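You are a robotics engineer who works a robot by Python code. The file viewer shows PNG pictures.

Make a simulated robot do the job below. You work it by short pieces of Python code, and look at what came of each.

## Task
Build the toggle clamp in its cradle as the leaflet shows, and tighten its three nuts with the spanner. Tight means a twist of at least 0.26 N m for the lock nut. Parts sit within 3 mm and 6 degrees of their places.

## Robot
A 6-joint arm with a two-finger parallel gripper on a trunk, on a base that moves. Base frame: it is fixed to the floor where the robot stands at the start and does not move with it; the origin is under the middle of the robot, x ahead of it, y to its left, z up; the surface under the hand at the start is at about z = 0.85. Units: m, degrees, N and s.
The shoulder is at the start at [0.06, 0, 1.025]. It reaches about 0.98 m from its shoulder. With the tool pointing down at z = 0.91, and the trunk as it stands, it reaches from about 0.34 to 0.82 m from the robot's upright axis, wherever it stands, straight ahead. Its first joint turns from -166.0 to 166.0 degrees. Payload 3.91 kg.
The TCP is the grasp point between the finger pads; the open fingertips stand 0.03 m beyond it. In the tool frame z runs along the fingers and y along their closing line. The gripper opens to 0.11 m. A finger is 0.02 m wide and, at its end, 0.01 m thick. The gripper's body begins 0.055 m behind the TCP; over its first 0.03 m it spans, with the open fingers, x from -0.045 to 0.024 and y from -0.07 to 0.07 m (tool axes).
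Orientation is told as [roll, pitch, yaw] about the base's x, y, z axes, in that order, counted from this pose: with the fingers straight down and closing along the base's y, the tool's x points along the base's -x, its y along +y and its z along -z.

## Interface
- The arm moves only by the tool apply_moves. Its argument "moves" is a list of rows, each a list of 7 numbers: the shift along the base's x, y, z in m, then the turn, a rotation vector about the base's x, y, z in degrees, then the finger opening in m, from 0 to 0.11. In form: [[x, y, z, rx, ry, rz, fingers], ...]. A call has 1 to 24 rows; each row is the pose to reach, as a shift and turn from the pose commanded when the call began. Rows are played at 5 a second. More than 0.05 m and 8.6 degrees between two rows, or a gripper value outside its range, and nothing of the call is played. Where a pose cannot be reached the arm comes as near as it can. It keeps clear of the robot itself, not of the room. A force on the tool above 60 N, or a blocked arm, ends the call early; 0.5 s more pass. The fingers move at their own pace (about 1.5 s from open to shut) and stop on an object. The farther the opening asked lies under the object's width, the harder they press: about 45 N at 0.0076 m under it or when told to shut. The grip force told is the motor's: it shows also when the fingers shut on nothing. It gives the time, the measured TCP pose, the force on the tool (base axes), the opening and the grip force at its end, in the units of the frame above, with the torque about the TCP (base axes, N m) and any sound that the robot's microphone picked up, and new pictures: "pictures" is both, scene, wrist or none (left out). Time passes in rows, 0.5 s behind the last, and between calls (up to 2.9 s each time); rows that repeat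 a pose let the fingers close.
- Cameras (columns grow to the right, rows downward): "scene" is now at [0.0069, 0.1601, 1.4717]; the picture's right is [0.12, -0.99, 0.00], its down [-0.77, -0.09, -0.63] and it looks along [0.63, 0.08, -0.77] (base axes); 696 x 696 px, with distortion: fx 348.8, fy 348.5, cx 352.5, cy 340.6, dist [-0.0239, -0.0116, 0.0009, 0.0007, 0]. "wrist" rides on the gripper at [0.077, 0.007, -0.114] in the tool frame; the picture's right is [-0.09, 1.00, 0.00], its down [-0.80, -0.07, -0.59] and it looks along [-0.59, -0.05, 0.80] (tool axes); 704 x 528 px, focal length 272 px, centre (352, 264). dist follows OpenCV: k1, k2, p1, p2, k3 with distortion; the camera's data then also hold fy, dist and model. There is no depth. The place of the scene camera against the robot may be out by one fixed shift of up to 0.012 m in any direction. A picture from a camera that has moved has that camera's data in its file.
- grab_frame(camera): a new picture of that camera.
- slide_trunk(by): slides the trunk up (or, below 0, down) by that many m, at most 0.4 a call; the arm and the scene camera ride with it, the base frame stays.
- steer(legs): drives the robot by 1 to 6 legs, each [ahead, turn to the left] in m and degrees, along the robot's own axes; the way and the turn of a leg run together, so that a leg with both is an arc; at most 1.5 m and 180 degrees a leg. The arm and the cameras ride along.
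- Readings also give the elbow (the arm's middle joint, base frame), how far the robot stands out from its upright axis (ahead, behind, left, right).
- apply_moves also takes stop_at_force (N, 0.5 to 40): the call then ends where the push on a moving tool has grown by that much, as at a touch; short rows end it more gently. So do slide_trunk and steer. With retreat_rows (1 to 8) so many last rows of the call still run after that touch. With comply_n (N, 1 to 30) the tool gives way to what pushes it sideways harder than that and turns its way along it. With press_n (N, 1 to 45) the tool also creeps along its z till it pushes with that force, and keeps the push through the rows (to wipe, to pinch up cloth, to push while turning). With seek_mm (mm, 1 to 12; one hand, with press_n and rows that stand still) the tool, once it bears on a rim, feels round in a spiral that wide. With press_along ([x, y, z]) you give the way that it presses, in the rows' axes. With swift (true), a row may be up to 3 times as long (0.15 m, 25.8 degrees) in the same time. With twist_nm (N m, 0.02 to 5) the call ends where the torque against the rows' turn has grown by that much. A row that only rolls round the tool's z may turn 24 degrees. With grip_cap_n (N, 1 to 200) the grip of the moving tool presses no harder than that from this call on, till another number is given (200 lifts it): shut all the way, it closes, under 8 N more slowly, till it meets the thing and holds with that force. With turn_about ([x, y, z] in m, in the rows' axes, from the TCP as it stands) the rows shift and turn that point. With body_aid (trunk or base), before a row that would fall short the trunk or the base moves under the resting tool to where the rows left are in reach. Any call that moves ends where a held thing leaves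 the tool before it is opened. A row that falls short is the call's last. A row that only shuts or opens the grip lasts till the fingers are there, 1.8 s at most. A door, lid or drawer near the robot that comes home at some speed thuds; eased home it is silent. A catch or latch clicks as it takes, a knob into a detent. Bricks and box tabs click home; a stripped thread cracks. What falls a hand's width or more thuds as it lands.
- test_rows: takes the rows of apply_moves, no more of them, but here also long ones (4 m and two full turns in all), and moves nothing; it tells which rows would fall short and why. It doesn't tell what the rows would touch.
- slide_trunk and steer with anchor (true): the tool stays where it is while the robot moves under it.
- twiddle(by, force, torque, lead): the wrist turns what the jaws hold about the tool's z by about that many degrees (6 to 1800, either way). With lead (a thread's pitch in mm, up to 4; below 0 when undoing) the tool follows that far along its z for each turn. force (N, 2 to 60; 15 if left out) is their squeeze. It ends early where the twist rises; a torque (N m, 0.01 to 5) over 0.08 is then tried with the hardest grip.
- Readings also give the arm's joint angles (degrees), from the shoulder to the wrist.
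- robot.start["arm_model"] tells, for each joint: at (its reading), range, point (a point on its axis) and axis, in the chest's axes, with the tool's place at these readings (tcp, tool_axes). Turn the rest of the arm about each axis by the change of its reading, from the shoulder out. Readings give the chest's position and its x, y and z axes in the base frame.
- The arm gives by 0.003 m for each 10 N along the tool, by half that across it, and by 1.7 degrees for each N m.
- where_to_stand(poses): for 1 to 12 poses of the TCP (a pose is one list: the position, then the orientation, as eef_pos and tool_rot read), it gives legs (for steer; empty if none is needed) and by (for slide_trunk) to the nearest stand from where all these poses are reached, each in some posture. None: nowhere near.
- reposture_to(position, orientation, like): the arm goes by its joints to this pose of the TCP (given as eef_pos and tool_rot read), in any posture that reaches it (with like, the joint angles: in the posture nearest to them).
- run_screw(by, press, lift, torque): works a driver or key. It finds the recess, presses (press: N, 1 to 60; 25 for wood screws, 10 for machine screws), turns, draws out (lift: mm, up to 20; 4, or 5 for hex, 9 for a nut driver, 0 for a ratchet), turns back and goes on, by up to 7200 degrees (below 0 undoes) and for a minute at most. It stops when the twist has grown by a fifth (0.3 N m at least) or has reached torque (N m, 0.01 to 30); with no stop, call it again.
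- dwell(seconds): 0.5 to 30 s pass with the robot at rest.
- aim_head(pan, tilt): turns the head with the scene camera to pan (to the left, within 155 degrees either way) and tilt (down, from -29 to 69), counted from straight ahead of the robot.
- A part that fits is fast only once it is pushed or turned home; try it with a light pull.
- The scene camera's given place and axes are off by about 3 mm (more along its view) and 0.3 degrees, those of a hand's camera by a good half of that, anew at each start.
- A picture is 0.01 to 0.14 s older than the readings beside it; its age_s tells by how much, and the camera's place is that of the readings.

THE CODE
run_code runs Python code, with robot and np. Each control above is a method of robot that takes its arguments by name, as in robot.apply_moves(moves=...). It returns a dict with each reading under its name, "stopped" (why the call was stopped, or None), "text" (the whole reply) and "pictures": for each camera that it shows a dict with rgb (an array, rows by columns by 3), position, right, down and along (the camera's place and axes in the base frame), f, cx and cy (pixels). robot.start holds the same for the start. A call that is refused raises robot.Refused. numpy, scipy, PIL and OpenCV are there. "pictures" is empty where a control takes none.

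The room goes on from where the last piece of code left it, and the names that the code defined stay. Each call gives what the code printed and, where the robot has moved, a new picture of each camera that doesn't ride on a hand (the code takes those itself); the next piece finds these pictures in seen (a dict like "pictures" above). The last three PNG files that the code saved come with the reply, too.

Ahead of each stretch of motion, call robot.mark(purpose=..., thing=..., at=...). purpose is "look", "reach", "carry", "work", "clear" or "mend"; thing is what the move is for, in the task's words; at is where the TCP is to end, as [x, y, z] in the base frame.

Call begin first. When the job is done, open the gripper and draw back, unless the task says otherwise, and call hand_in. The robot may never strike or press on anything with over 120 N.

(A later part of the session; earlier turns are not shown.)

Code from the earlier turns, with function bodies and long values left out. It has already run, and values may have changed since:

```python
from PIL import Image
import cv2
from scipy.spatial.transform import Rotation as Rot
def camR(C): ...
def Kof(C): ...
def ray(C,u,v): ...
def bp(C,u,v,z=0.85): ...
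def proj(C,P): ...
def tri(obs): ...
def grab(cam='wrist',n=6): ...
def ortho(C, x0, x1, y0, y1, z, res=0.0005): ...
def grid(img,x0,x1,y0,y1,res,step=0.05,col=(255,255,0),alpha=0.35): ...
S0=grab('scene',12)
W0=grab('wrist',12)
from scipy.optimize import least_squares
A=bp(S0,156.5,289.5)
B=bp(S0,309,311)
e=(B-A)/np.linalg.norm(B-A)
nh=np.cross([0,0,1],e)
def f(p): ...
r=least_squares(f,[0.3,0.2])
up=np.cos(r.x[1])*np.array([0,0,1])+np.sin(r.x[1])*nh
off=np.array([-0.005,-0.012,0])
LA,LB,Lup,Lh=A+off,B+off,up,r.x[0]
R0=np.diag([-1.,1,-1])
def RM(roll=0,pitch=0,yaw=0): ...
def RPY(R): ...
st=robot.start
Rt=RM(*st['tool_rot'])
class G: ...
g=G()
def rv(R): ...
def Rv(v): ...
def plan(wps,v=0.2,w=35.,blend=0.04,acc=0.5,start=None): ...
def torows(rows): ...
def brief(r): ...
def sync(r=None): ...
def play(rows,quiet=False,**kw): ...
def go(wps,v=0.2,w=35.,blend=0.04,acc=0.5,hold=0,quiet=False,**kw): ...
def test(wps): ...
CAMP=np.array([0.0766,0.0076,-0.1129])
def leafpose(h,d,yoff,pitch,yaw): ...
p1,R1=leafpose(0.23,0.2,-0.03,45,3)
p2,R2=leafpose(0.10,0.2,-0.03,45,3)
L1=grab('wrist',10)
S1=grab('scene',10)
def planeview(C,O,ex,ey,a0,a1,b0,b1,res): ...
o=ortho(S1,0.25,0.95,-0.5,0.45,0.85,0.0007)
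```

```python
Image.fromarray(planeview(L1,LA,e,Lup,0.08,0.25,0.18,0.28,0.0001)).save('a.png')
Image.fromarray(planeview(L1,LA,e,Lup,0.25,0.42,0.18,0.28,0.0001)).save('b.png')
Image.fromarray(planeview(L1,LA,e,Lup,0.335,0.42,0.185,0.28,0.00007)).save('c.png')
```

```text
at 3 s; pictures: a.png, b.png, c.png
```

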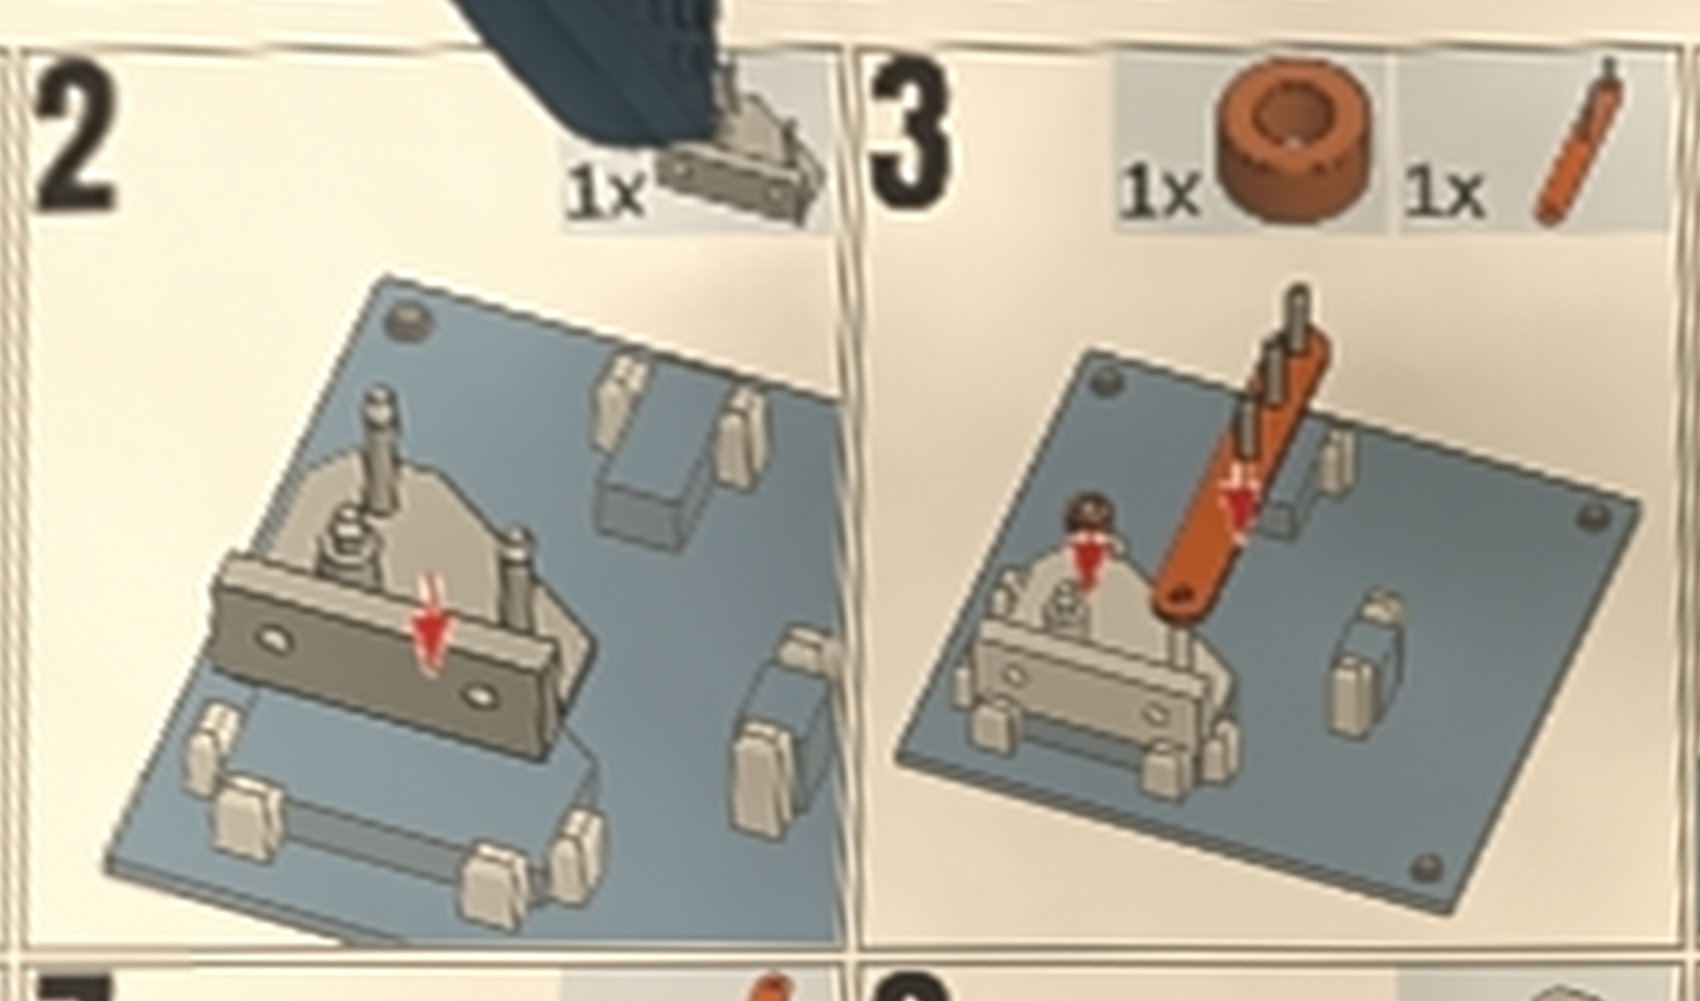

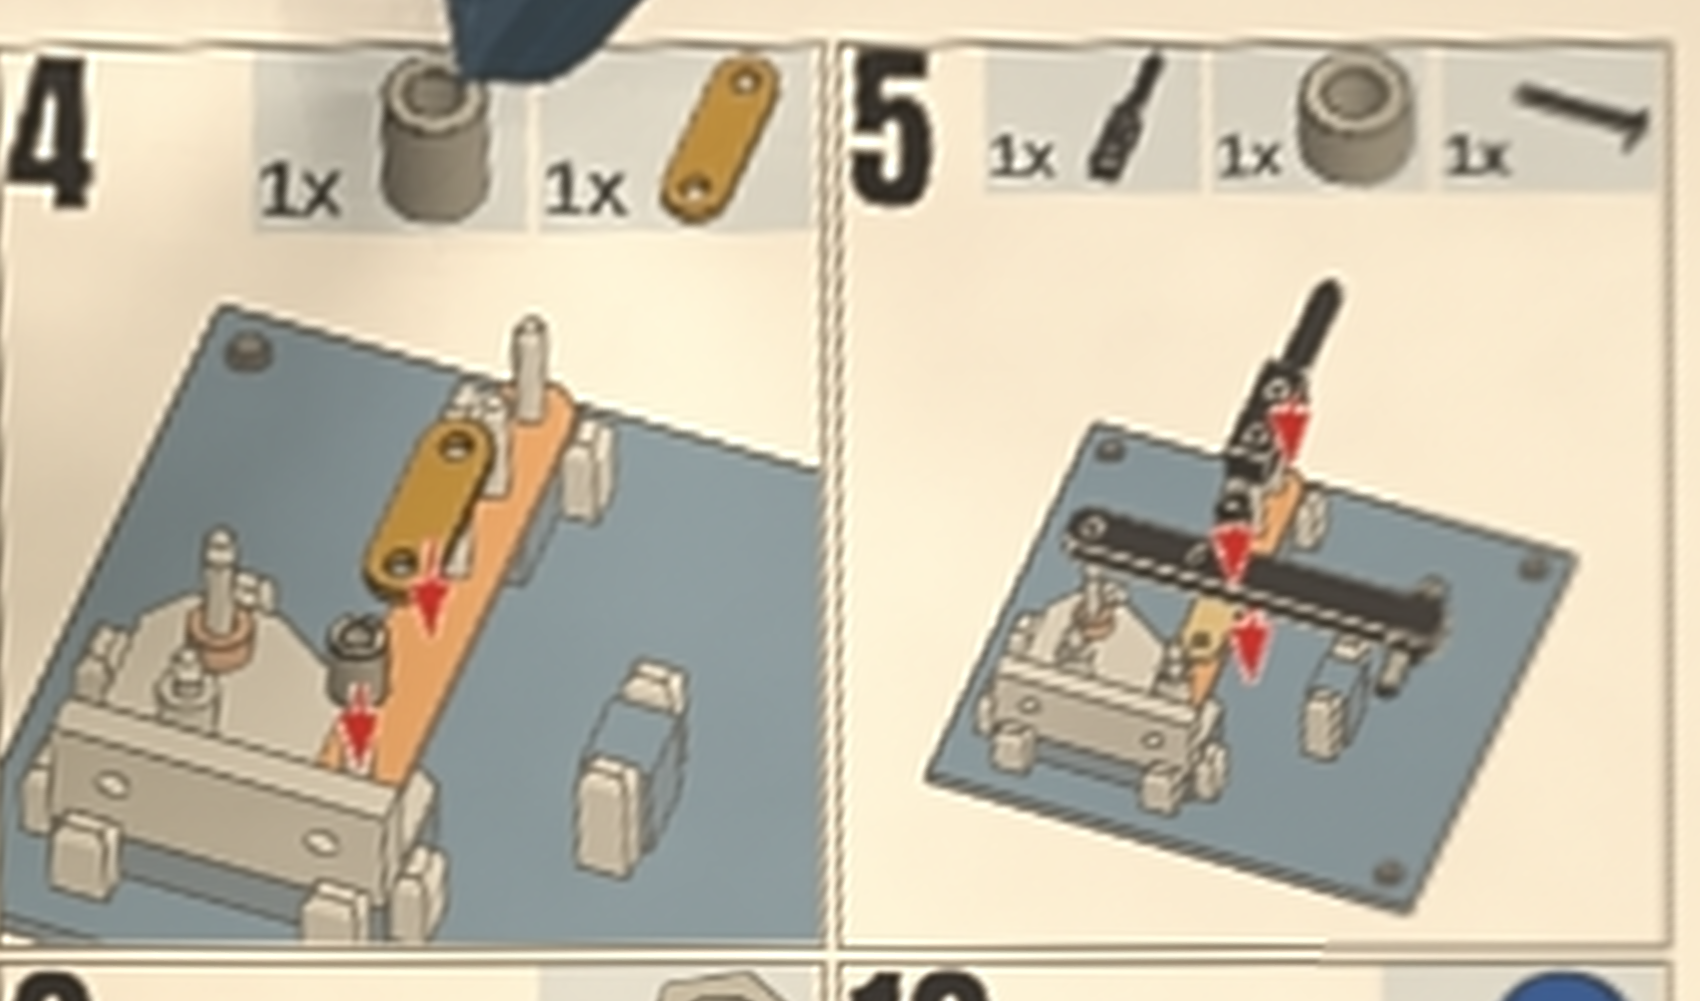

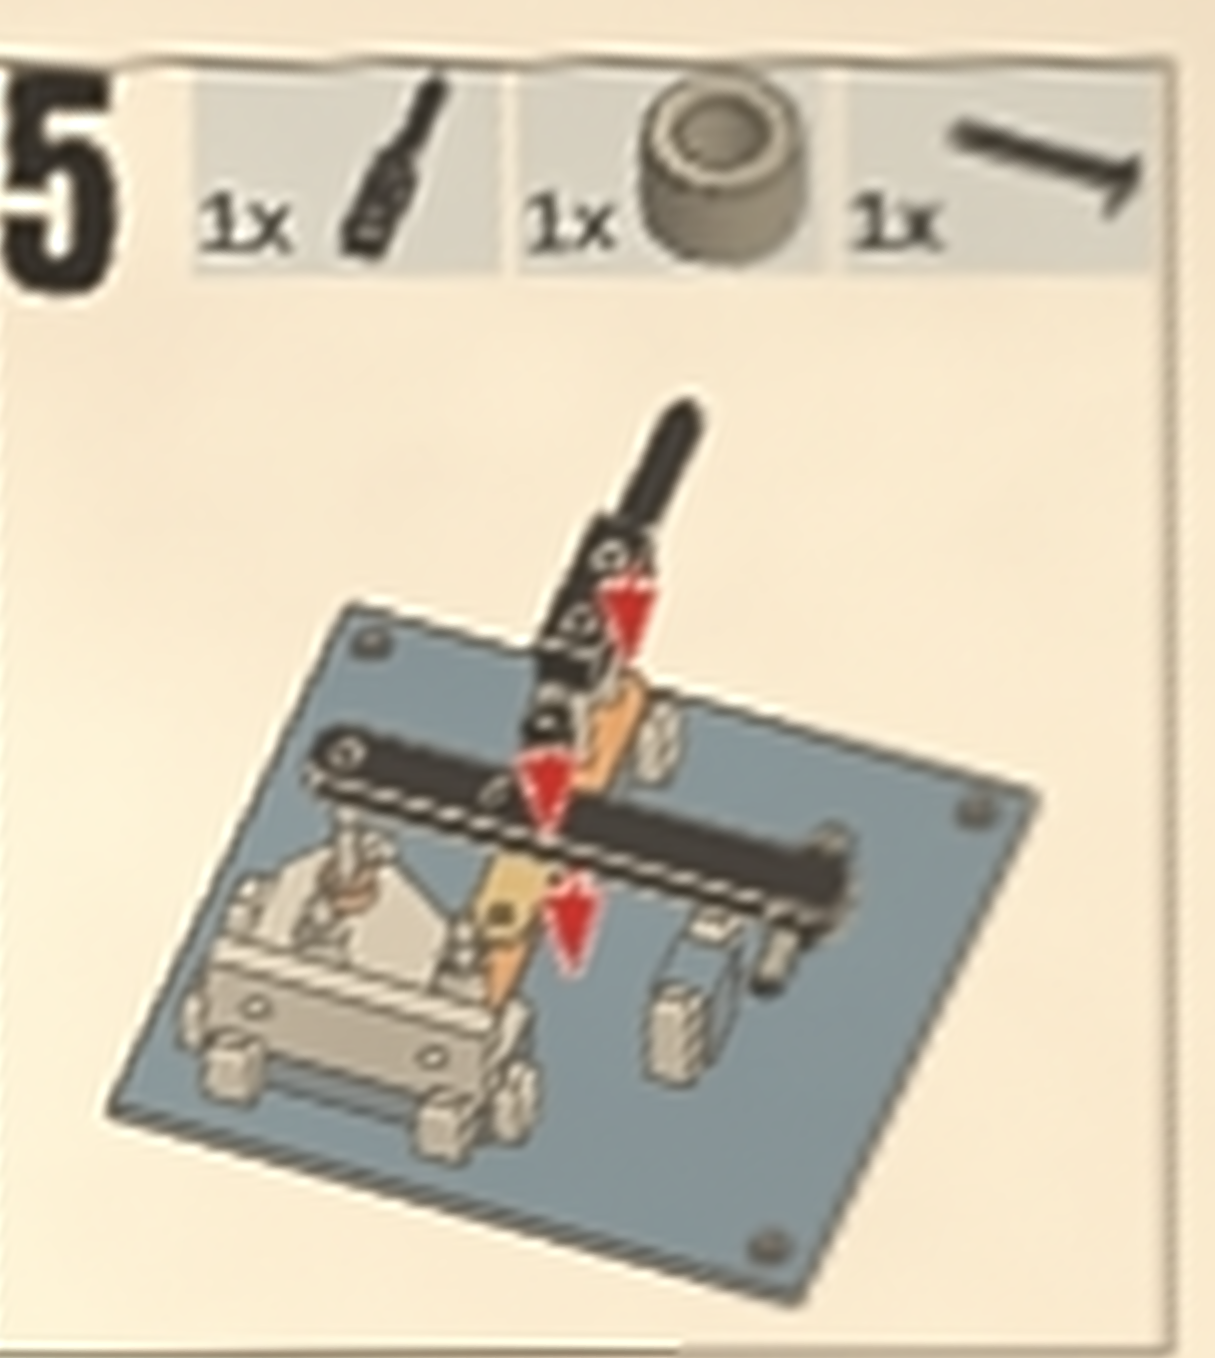

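```python
p2,R2=leafpose(0.158,0.205,-0.02,33,0)
test([(p2,R2,None)])
robot.mark(purpose='look',thing='leaflet',at=list(map(float,p2)))
go([(p2,R2,0.11)],v=0.15)
L2=grab('wrist',12)
Image.fromarray(planeview(L2,LA,e,Lup,-0.005,0.25,0.095,0.19,0.00013)).save('a.png')
Image.fromarray(planeview(L2,LA,e,Lup,0.165,0.42,0.095,0.19,0.00013)).save('b.png')
Image.fromarray(planeview(L2,LA,e,Lup,-0.005,0.42,0.0,0.10,0.00021)).save('c.png')
```

```text
every row is in reach
t 5.1 pos [0.631, 0.5174, 1.0356] rot [0.0, -32.9, -0.1] F [-0.6, -0.6, 0.1] T [0.0, -0.03, 0.0] gap 0.1101 gf 0.1 stop None
    joints allow a turn about the tool's z of: [110.0, -230.0]
at 5 s; pictures: scene, a.png, b.png
```

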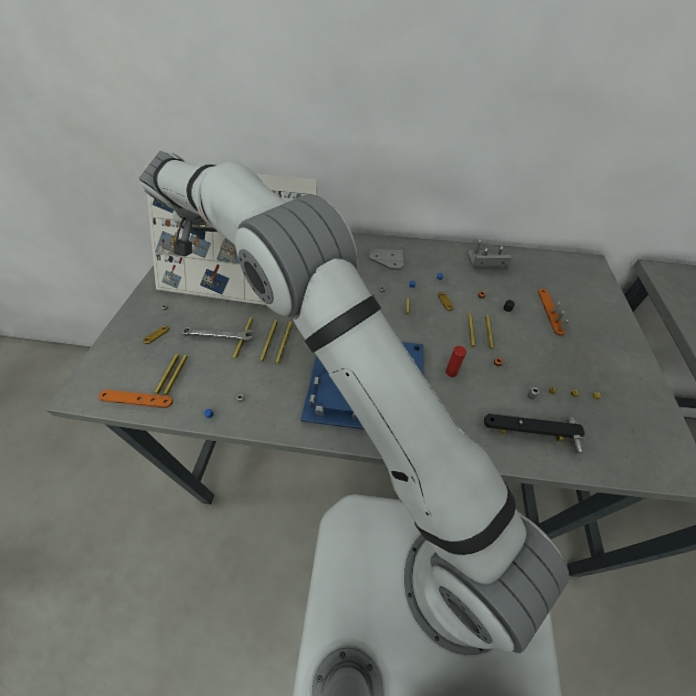

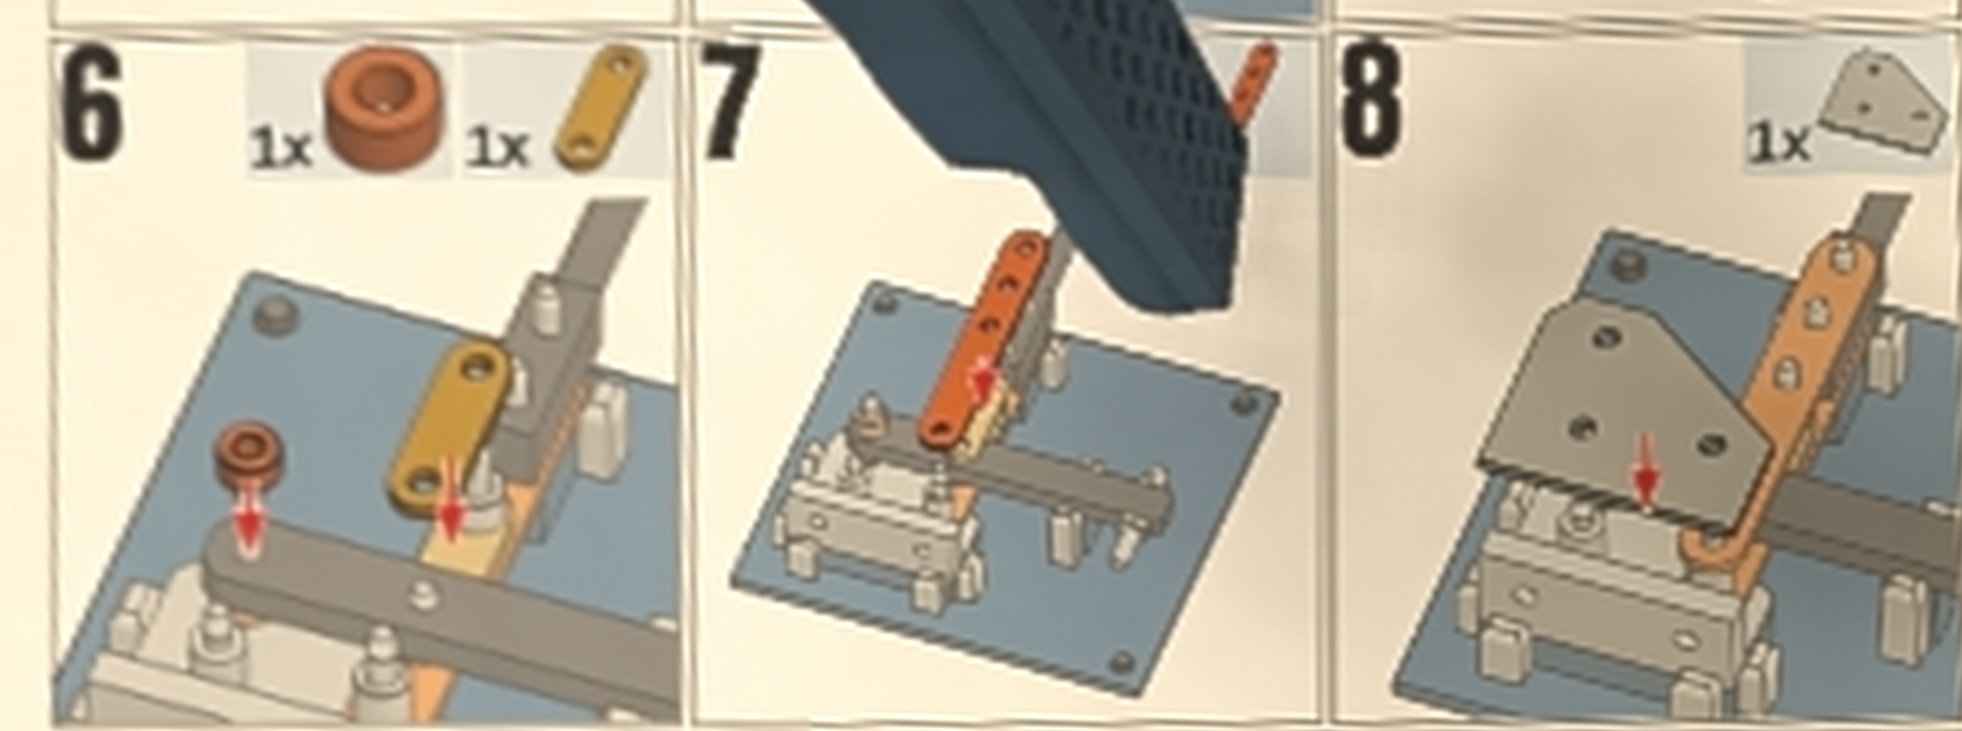

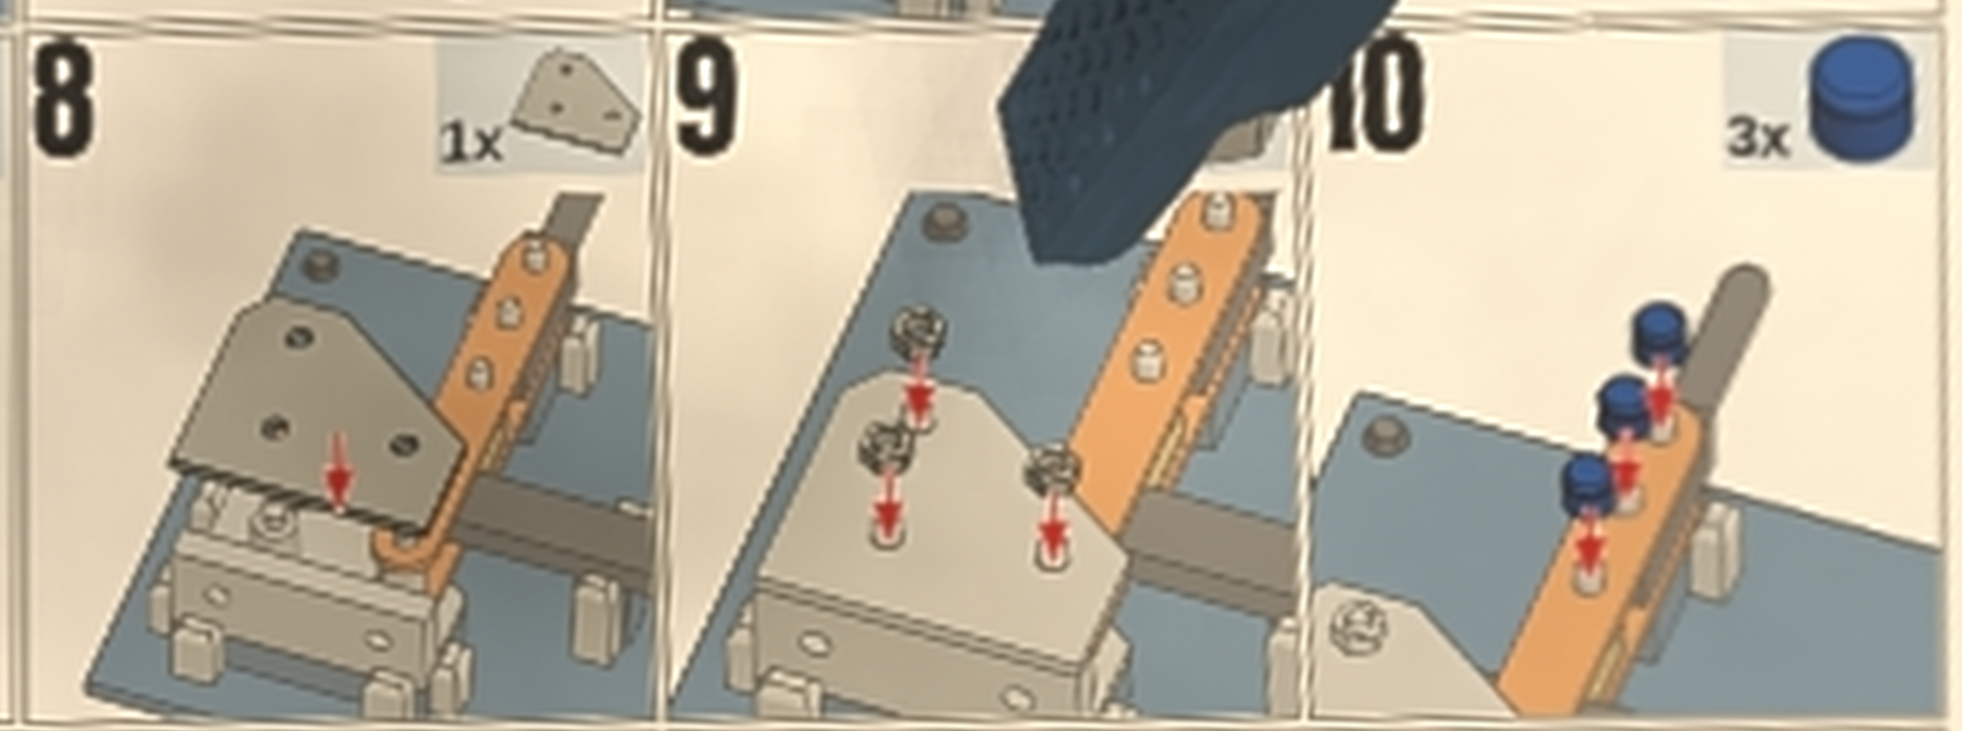

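```python
Image.fromarray(planeview(L2,LA,e,Lup,-0.005,0.09,0.0,0.10,0.00009)).save('a.png')
Image.fromarray(planeview(L2,LA,e,Lup,0.11,0.22,0.0,0.10,0.00009)).save('b.png')
Image.fromarray(planeview(L2,LA,e,Lup,0.28,0.39,0.0,0.10,0.00009)).save('c2.png')
```

```text
at 5 s; pictures: a.png, b.png, c2.png
```

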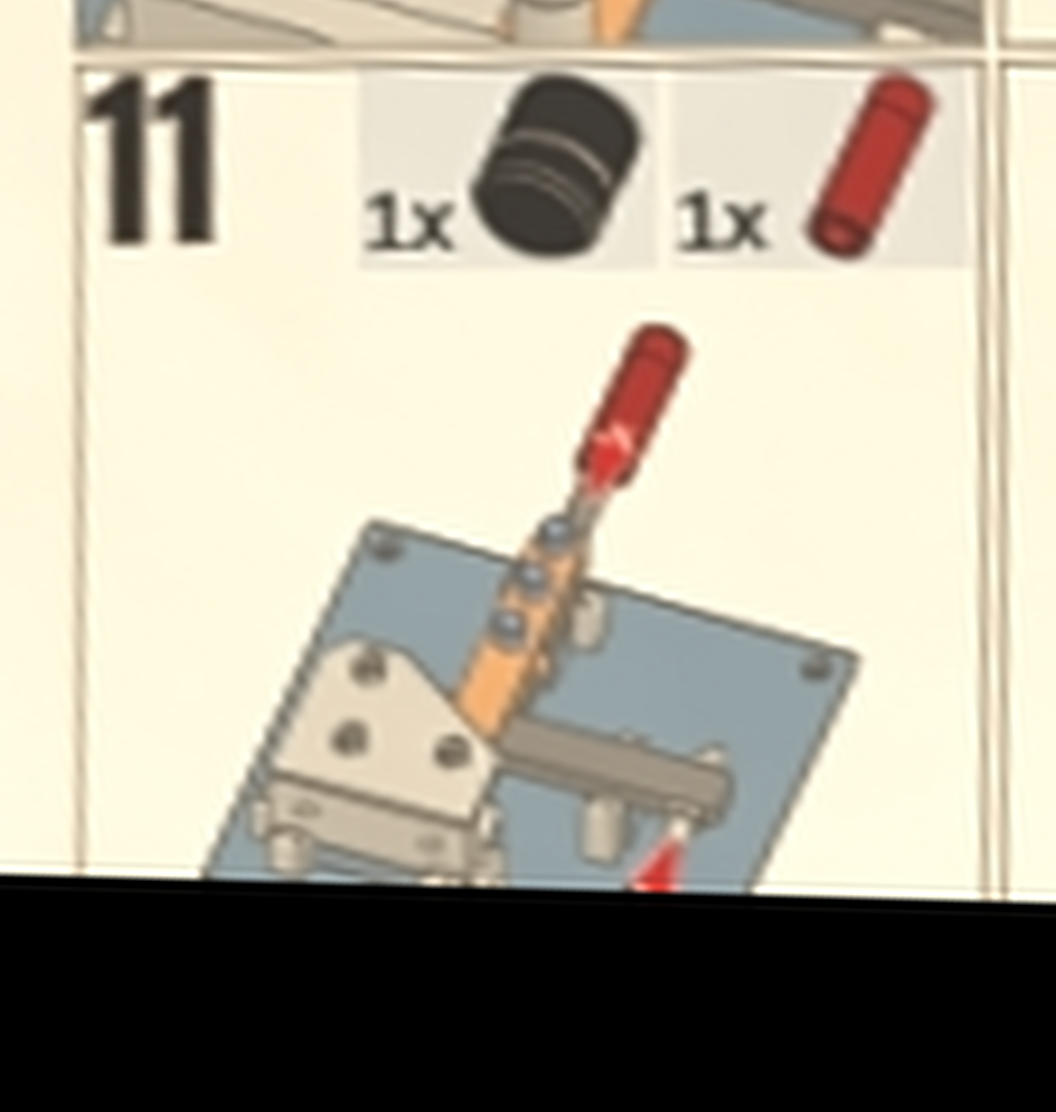

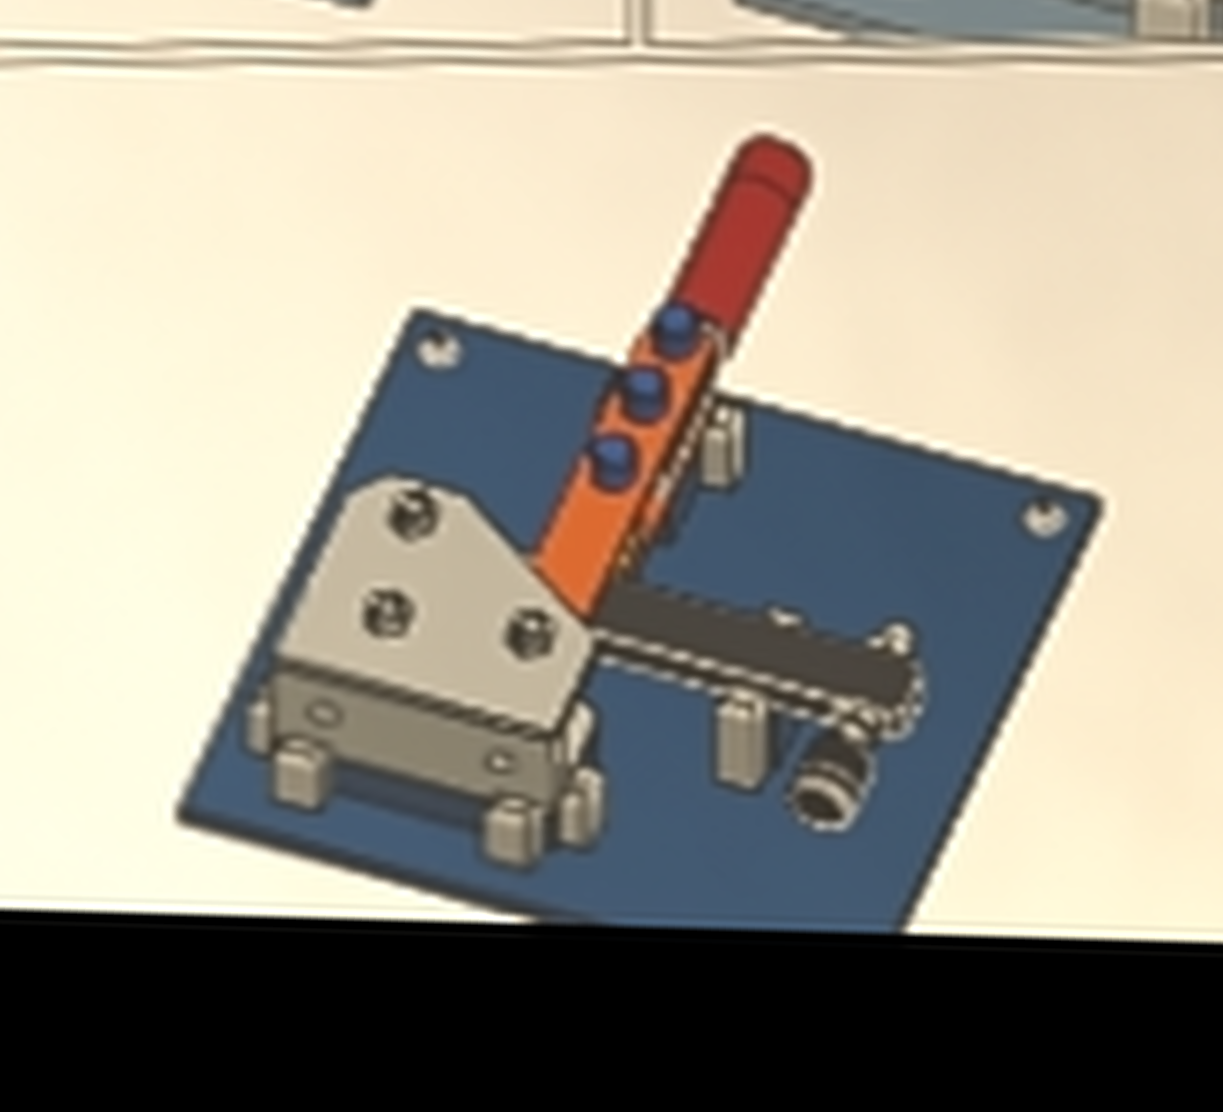

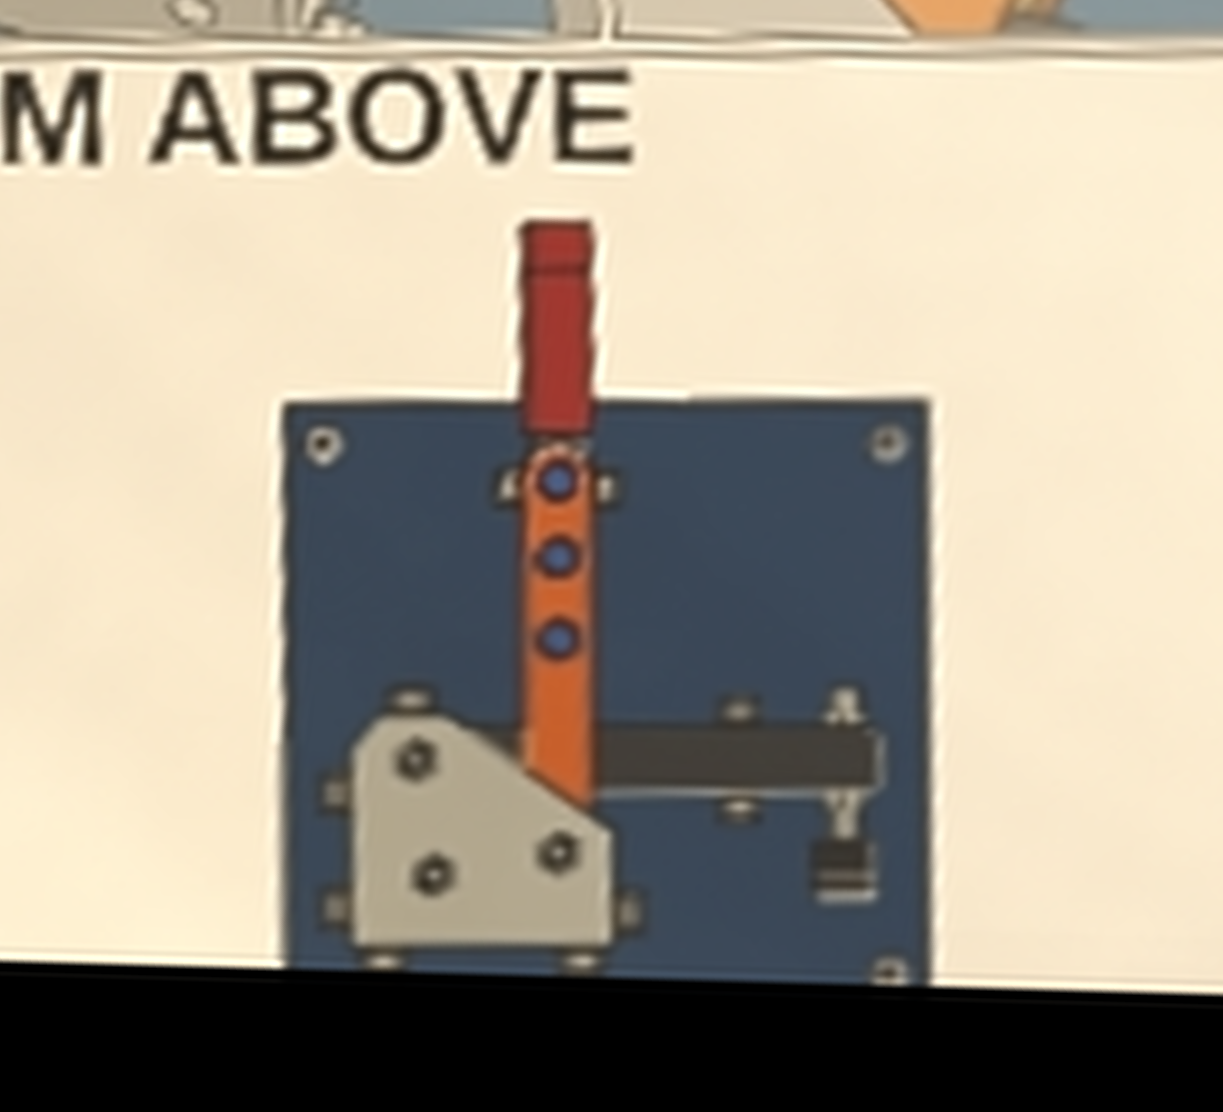

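```python
S2=grab('scene',10)
robot.mark(purpose='look',thing='tang and spacer',at=list(map(float,g.p)))
r=robot.aim_head(pan=-40,tilt=42); brief(r)
S3=grab('scene',10)
Image.fromarray(cv2.convertScaleAbs(S3['rgb'],alpha=1.4)).resize((1392,1392),Image.LANCZOS).save('a.png')
Image.fromarray(L2['rgb'][::-1,::-1]).resize((1408,1056),Image.LANCZOS).save('w.png')
```

```text
t 6.7 pos [0.6311, 0.5174, 1.0359] rot [0.0, -33.0, -0.1] F [0.8, -0.6, 0.2] T [0.01, -0.04, -0.01] gap 0.1101 gf 0.1 stop None
at 7 s; pictures: scene, a.png, w.png
```

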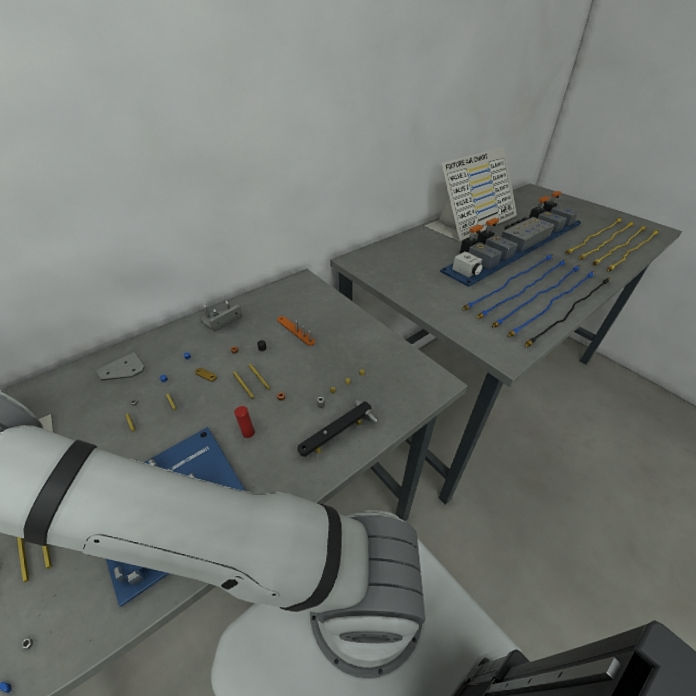

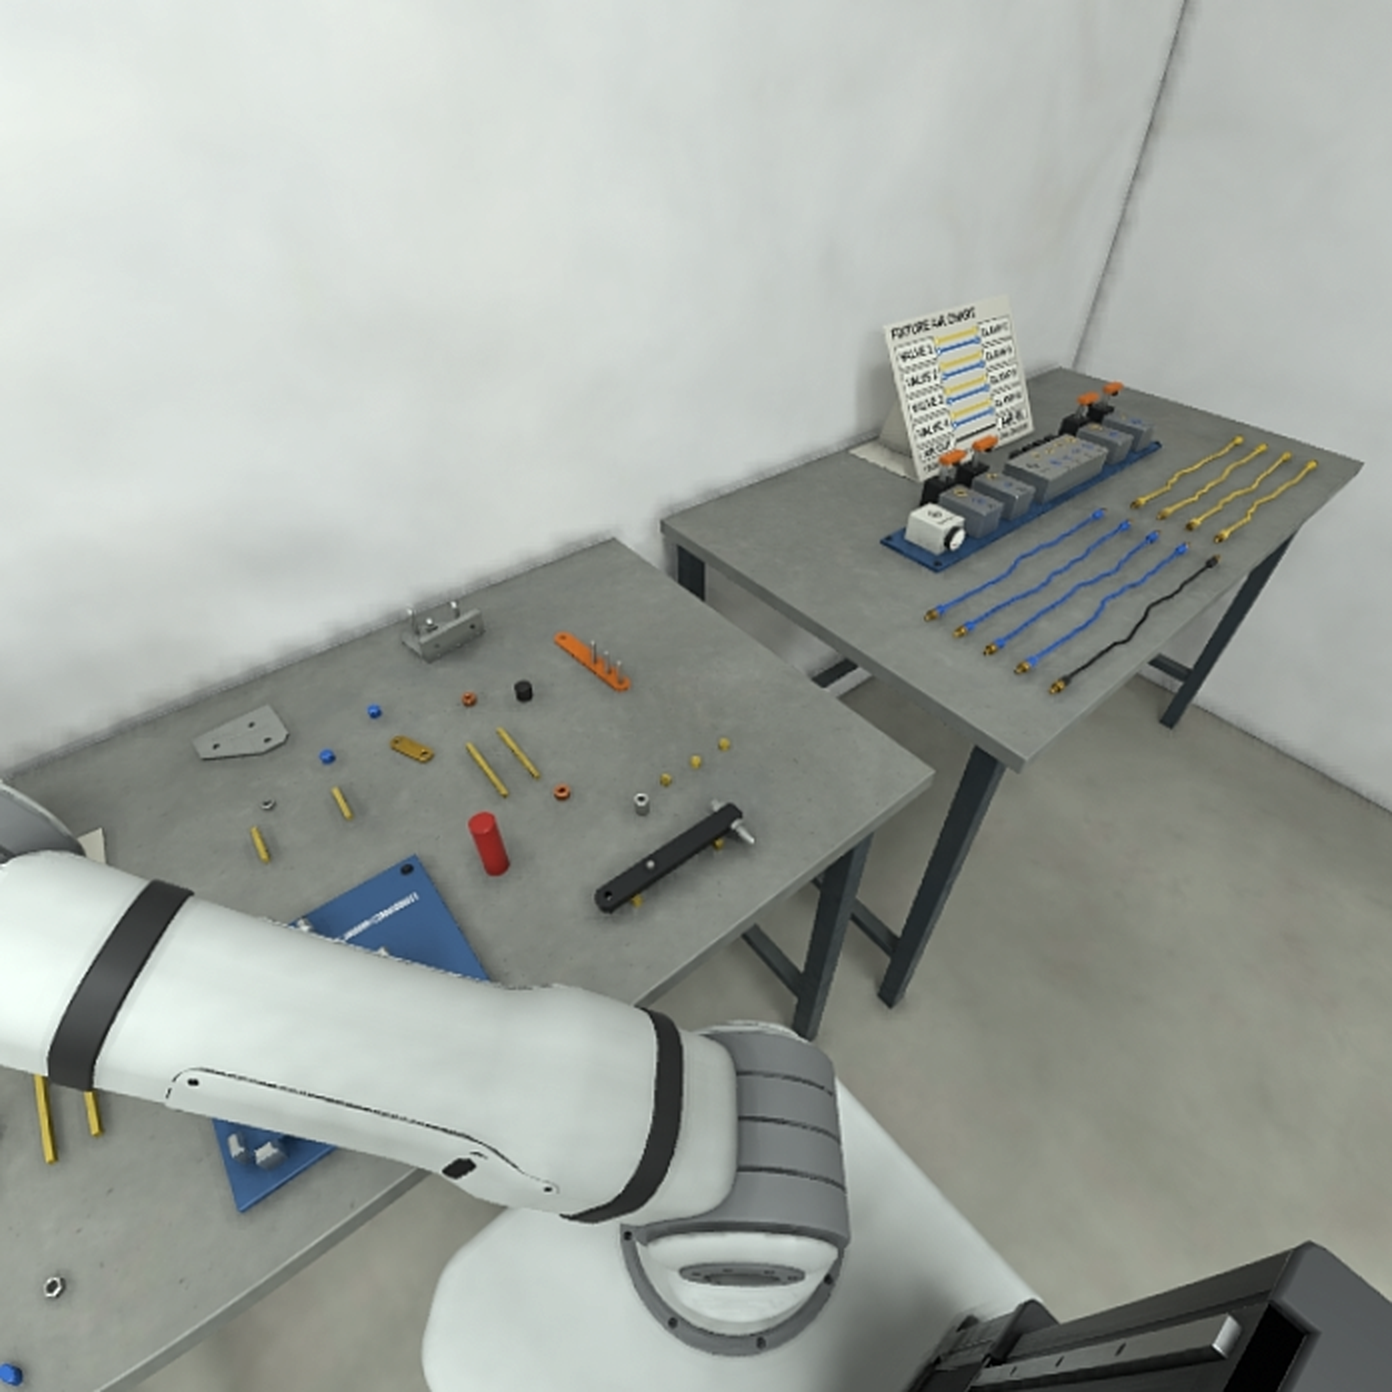

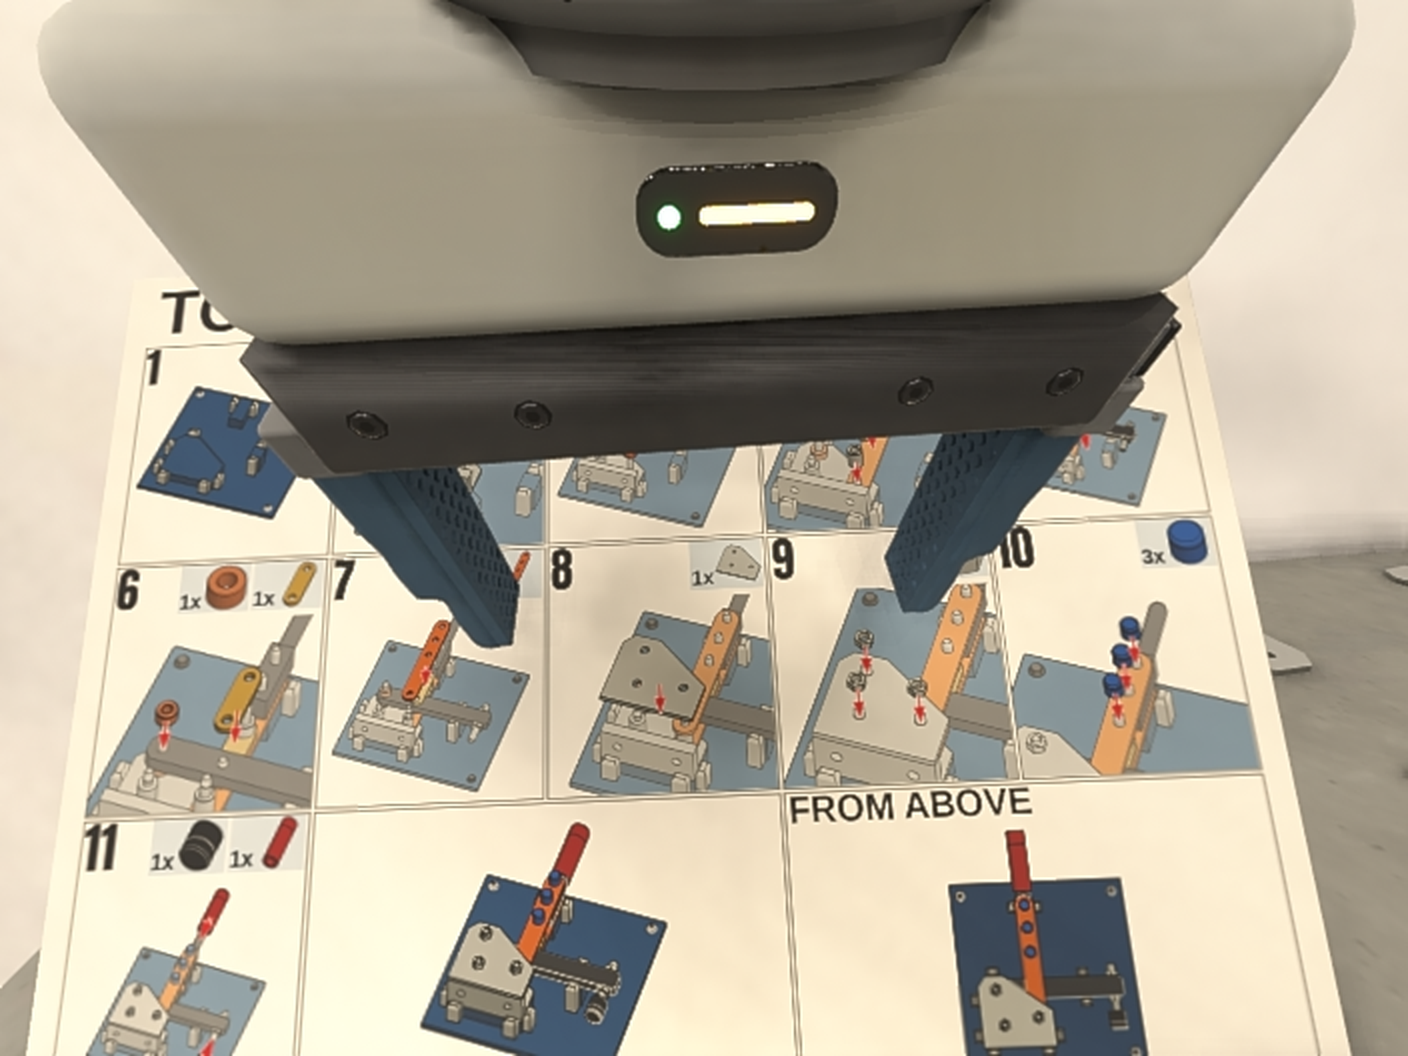

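```python
robot.mark(purpose='look',thing='tang and spacer',at=list(map(float,g.p)))
r=robot.aim_head(pan=75,tilt=40); brief(r)
S4=grab('scene',6)
Image.fromarray(cv2.convertScaleAbs(S4['rgb'],alpha=1.4)).resize((1392,1392),Image.LANCZOS).save('a.png')
```

```text
t 9.0 pos [0.6311, 0.5174, 1.0358] rot [0.0, -33.0, -0.1] F [0.3, 0.3, 0.0] T [0.02, -0.03, 0.01] gap 0.1101 gf 0.0 stop None
at 9 s; pictures: scene, a.png
```

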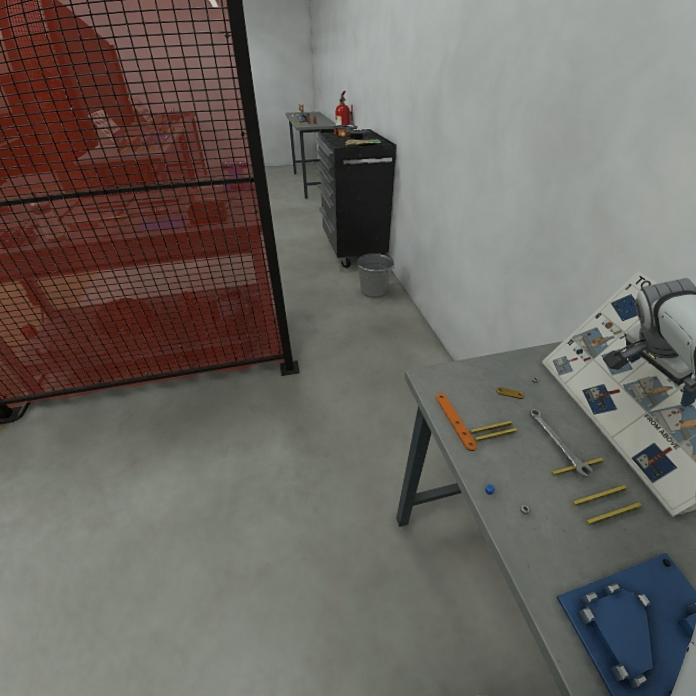

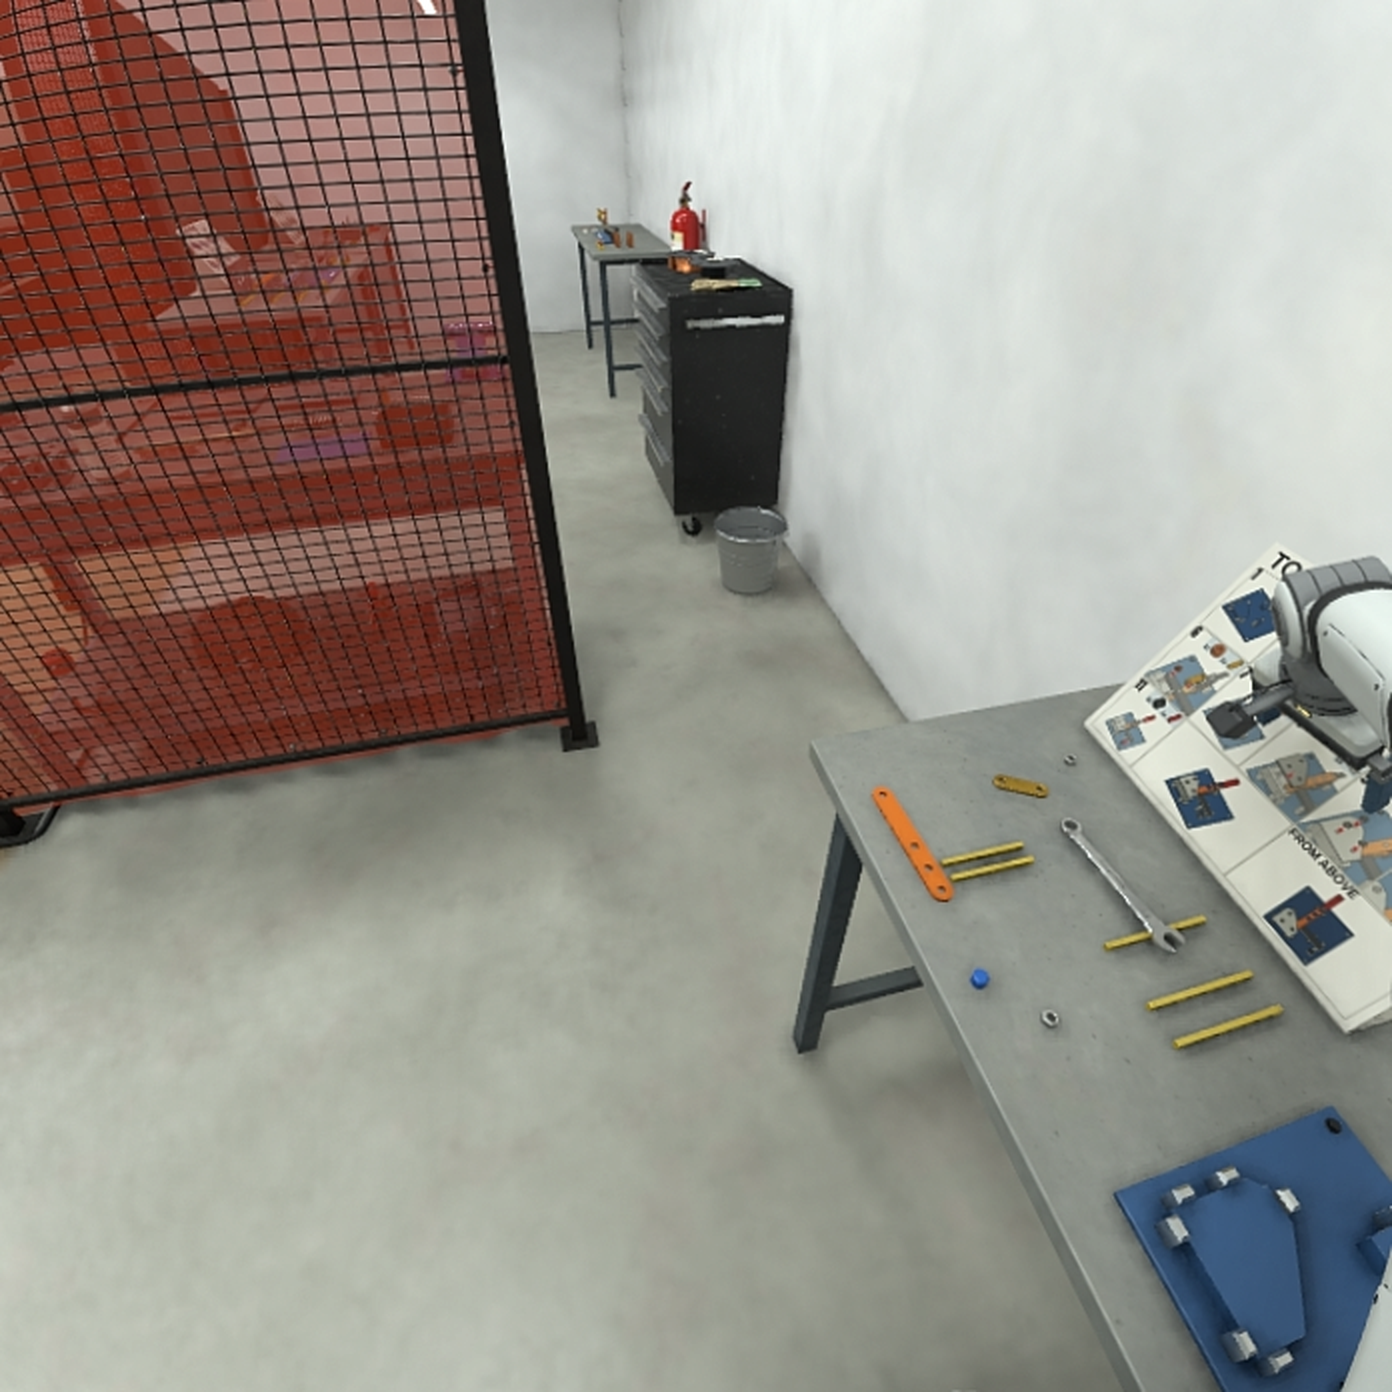

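```python
Image.fromarray(L2['rgb'][::-1,::-1]).crop((600,250,704,400)).resize((832,1200),Image.LANCZOS).save('a.png')
Image.fromarray(cv2.convertScaleAbs(S0['rgb'],alpha=1.6)).crop((280,215,420,325)).resize((1400,1100),Image.LANCZOS).save('b.png')
Image.fromarray(L1['rgb'][::-1,::-1]).crop((600,300,704,528)).resize((520,1140),Image.LANCZOS).save('c2.png')
for u,v in [(1272,655),(1310,665),(1395,575)]:
    print(bp(L2,703.5-u/2,527.5-v/2,0.853))
```

```text
[0.79628521 0.11421839 0.853     ]
[0.78265376 0.1022163  0.853     ]
[ 0.88771056 -0.10304131  0.853     ]
at 9 s; pictures: a.png, b.png, c2.png
```

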